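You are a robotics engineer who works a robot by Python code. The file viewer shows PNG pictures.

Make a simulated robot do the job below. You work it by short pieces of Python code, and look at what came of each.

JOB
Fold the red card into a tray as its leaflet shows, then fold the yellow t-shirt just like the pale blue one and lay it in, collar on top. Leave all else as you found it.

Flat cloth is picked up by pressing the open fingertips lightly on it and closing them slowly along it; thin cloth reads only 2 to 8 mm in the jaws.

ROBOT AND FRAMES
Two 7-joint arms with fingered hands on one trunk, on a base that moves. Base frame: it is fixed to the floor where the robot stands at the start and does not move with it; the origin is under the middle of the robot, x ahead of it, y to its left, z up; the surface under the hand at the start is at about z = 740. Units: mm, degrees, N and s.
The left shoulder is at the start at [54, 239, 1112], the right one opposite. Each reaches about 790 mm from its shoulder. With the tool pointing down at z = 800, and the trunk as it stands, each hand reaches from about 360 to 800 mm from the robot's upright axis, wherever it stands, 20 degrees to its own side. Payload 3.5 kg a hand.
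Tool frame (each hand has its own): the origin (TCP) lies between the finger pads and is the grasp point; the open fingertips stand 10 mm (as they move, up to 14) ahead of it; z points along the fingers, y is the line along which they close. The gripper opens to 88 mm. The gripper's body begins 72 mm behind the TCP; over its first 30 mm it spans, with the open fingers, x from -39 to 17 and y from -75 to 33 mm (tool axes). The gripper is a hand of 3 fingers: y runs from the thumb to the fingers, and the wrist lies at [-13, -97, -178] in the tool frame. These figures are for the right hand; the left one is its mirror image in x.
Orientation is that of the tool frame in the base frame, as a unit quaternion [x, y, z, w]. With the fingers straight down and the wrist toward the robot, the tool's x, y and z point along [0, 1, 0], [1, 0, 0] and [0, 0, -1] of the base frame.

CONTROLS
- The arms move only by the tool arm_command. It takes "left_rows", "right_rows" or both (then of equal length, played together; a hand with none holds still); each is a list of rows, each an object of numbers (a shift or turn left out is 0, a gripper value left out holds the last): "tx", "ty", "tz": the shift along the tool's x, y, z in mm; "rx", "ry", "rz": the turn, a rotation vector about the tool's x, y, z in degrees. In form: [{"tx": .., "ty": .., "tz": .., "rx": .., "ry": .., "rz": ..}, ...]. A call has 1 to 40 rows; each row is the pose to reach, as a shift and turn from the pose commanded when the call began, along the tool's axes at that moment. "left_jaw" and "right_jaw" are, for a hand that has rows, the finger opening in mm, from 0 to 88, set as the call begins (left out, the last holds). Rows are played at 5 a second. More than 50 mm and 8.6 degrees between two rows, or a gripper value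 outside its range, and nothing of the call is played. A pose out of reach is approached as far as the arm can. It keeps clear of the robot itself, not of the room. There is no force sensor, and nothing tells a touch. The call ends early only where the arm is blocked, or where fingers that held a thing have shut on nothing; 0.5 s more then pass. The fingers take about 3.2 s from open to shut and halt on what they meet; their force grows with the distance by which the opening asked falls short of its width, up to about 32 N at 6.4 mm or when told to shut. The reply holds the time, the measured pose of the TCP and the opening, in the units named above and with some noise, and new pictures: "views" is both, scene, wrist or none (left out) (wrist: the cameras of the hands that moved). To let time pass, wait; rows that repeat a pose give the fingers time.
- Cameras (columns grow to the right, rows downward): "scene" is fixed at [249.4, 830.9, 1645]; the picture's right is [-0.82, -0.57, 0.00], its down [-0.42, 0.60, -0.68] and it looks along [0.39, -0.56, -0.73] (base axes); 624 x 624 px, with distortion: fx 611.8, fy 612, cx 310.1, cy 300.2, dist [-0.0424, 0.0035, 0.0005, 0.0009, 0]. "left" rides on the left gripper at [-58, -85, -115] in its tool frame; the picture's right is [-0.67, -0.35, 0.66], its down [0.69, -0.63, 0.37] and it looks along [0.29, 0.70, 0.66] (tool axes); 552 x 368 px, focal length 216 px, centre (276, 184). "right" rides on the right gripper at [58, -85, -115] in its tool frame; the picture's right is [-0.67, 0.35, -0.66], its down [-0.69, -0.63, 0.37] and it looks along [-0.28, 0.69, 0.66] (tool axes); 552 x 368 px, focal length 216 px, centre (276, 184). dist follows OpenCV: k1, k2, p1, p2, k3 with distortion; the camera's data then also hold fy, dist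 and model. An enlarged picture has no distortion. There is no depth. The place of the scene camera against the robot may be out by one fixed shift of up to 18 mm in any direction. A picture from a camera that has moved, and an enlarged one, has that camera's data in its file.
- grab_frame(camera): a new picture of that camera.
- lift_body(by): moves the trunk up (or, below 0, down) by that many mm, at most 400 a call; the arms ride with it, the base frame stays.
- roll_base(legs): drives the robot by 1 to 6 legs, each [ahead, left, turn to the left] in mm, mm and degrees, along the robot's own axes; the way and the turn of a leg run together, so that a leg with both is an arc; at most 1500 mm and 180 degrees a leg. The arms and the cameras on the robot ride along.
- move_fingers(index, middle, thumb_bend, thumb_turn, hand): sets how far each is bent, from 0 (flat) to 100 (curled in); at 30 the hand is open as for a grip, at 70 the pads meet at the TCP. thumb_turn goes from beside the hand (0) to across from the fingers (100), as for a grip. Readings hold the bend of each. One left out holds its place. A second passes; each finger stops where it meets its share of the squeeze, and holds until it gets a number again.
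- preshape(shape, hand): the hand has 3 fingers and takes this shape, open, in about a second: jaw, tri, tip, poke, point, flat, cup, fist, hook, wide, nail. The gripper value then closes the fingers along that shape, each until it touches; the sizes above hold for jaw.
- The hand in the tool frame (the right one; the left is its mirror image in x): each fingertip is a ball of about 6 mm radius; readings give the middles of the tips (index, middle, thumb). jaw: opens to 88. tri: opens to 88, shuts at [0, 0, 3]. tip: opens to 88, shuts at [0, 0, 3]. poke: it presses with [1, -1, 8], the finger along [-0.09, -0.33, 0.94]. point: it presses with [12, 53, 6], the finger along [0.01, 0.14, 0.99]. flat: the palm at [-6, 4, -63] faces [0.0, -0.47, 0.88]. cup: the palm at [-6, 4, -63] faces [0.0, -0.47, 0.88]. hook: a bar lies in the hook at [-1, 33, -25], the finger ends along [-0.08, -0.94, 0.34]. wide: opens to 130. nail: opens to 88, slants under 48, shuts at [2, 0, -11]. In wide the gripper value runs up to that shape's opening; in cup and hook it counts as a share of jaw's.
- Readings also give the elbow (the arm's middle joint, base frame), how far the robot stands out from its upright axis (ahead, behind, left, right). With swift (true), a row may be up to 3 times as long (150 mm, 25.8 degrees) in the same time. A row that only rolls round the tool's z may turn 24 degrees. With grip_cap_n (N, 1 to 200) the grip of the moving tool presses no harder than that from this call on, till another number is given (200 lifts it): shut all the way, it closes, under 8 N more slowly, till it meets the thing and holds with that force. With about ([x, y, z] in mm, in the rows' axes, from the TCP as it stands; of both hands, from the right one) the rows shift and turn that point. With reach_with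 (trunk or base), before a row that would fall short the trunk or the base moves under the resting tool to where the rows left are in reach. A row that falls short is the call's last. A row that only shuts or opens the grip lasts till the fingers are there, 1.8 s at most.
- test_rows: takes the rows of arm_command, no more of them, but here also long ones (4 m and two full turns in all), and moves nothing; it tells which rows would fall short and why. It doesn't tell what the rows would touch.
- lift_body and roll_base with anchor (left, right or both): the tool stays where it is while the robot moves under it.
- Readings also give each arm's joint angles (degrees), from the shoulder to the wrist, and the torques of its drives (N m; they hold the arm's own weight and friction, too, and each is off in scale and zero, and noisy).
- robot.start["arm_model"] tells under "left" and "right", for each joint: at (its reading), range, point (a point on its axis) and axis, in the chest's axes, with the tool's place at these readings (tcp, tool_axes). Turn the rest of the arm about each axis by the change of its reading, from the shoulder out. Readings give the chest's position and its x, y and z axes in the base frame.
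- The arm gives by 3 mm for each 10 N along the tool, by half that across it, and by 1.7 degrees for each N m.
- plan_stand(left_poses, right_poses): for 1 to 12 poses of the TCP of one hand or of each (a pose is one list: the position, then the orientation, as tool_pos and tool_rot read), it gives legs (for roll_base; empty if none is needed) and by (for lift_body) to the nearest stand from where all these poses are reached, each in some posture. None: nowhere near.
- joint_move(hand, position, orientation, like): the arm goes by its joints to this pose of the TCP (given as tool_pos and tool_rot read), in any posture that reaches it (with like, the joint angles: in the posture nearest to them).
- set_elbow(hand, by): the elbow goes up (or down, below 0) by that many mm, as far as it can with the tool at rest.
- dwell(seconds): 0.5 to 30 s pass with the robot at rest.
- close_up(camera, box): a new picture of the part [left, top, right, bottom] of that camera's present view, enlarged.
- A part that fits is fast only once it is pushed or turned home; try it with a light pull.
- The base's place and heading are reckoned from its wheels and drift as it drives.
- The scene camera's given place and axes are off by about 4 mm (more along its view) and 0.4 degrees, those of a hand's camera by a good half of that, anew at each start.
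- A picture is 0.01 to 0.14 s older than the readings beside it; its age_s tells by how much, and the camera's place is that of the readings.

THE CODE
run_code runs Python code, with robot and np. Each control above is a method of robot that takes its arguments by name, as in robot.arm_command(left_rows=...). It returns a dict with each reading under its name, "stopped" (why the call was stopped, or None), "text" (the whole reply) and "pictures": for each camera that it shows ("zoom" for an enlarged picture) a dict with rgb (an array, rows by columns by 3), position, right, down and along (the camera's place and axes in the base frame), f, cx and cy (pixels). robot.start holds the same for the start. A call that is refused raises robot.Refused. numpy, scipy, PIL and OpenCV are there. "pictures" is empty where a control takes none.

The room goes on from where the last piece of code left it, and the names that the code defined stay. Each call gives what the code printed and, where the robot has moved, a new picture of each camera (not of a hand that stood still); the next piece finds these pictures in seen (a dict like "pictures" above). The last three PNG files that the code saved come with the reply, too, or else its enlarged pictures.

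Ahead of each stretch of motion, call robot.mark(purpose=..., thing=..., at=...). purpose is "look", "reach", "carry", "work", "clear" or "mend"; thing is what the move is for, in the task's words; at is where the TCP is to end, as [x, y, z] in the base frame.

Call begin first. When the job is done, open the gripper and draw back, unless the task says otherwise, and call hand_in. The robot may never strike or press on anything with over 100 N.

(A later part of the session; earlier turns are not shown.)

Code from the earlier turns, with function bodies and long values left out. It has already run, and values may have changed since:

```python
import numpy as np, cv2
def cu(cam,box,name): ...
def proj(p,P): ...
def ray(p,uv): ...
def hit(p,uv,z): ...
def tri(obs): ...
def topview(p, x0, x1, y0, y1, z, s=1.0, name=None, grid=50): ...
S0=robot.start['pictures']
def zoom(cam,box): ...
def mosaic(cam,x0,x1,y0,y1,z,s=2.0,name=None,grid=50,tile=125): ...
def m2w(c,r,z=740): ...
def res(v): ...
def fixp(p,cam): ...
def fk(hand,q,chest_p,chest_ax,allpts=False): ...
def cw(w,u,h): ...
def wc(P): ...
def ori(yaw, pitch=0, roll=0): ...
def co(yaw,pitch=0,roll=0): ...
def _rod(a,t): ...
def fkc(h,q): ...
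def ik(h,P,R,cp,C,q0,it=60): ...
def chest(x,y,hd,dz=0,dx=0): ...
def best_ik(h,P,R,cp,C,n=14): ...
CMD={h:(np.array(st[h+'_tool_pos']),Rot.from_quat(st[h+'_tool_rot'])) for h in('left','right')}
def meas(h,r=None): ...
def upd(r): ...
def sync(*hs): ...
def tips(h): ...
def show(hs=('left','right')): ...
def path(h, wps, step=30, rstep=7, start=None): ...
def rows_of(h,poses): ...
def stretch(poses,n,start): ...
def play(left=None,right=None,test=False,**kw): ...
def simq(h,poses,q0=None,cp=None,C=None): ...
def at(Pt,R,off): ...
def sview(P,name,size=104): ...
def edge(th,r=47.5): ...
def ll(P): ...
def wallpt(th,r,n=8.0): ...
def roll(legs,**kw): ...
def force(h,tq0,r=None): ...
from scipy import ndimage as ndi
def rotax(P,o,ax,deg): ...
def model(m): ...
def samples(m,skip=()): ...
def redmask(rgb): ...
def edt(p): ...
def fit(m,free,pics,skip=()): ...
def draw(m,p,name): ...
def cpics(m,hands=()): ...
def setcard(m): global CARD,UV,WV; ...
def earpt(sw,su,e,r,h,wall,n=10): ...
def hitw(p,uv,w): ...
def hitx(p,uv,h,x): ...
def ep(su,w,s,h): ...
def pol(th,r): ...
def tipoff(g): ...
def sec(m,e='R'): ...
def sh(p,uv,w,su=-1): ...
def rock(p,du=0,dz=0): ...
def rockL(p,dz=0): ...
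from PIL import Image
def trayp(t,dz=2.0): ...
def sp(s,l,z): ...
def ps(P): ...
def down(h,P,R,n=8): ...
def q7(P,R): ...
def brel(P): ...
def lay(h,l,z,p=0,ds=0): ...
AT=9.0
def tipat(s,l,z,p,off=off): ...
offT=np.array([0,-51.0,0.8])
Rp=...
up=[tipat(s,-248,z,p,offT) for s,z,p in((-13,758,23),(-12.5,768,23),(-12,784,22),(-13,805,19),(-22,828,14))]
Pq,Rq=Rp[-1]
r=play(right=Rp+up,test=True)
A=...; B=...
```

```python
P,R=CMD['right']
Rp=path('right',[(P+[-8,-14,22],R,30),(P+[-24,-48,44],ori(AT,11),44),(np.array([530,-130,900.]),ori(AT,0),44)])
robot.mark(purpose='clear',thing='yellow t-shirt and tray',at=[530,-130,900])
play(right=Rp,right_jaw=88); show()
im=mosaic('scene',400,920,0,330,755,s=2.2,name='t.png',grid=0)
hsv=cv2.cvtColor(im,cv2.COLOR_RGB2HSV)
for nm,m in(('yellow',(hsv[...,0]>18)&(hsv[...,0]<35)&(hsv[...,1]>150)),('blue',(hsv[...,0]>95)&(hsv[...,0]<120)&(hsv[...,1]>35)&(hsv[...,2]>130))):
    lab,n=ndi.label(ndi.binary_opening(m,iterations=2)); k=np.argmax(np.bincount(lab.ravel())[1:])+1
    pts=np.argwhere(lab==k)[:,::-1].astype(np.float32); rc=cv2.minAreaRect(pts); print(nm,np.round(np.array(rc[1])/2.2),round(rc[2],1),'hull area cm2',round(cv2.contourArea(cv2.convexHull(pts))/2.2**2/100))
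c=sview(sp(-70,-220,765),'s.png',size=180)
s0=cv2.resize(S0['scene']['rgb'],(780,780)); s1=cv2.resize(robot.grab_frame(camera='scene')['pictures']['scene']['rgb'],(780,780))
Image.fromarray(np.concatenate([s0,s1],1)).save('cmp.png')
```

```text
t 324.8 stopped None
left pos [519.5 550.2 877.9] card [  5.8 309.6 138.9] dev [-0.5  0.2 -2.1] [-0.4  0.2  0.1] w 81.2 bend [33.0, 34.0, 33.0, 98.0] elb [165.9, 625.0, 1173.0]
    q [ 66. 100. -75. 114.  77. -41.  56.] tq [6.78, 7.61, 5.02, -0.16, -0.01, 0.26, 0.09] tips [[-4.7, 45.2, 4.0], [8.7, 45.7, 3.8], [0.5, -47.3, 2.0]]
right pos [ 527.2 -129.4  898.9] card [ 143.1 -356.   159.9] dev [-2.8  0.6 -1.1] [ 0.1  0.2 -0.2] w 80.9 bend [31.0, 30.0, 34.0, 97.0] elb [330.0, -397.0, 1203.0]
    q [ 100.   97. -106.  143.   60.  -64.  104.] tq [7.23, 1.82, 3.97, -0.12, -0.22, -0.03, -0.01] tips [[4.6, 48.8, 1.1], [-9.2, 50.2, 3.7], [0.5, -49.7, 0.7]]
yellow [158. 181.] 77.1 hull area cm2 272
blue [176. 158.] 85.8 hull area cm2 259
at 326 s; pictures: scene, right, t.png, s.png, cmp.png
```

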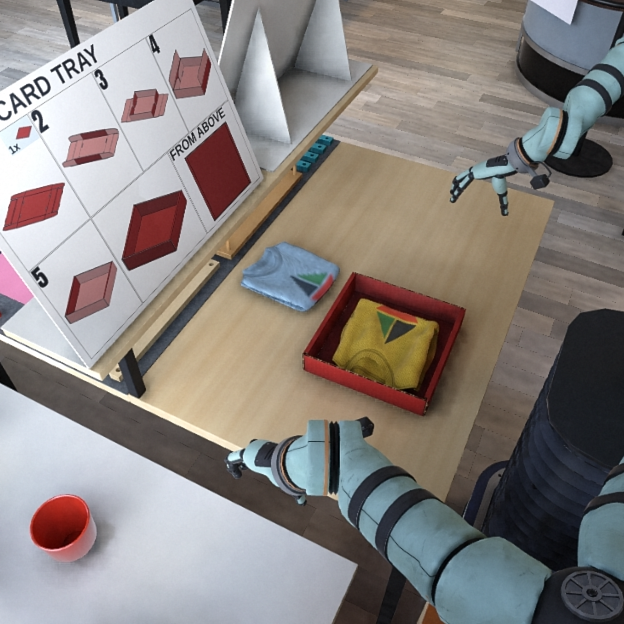

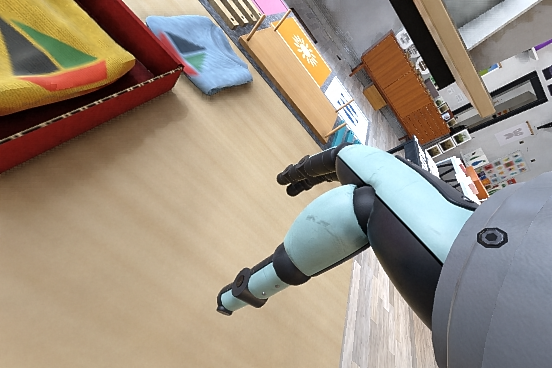

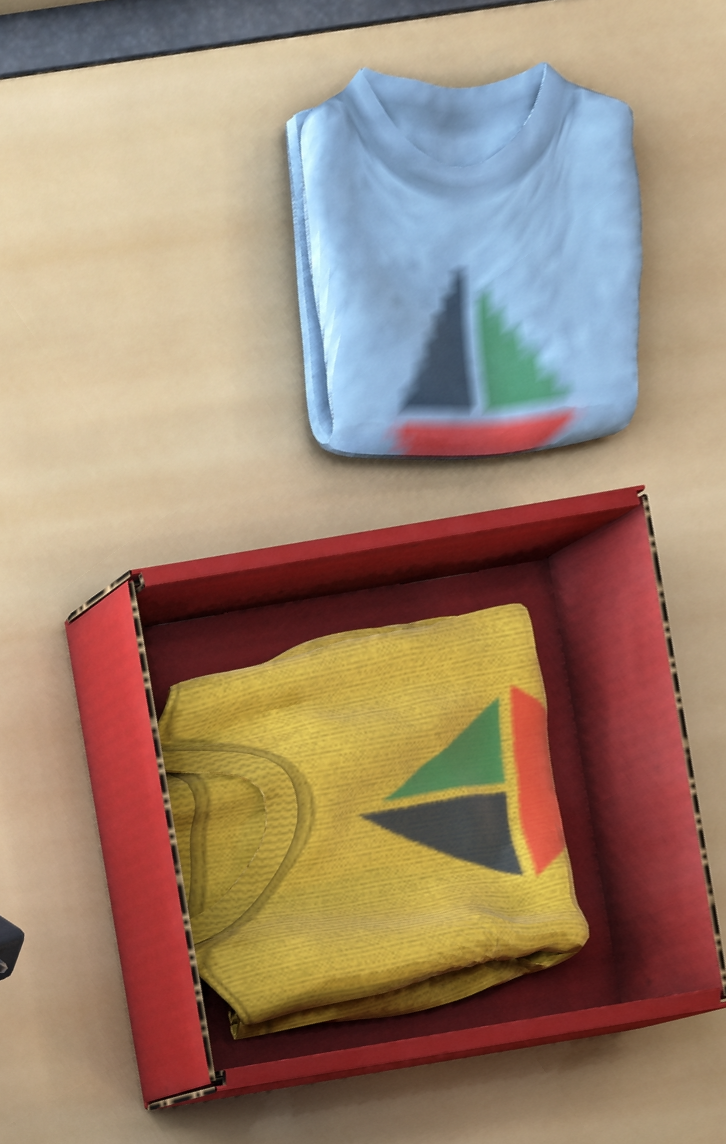

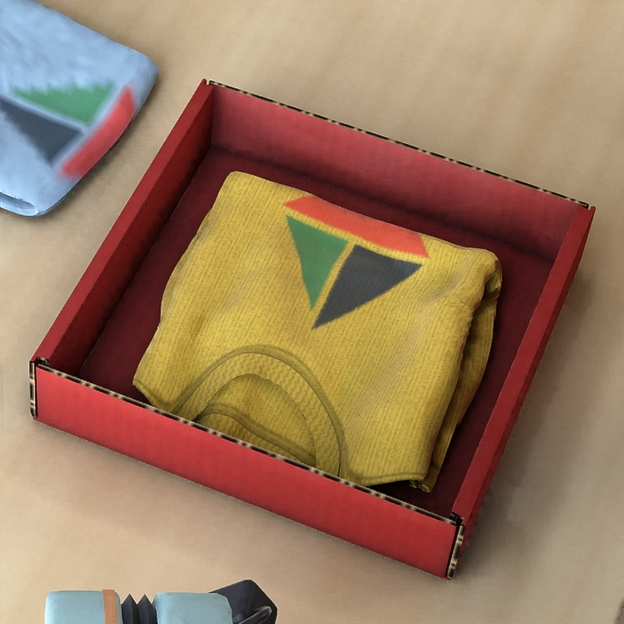

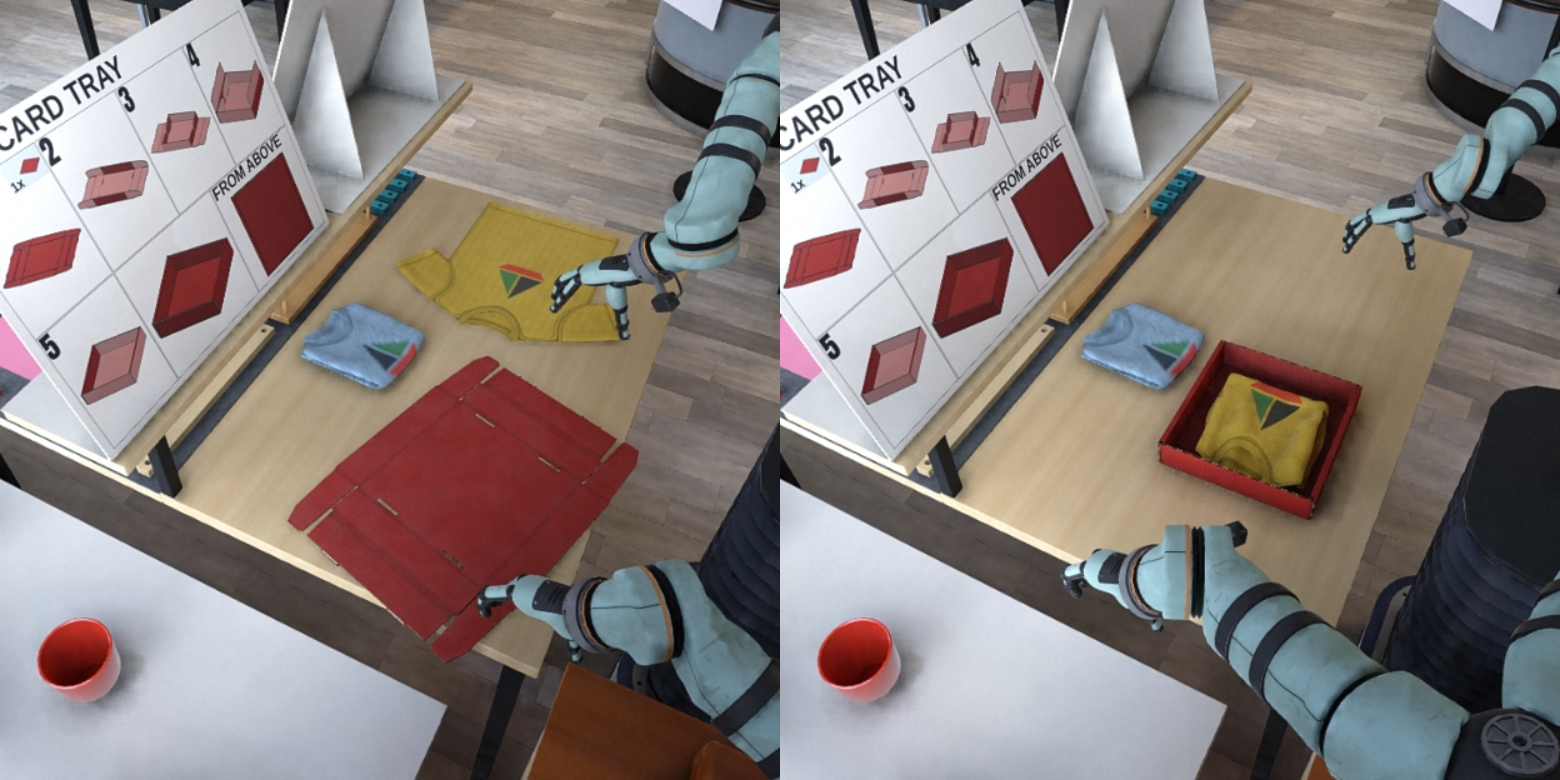

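Request:
hand_in()

```text
Handed in.
```

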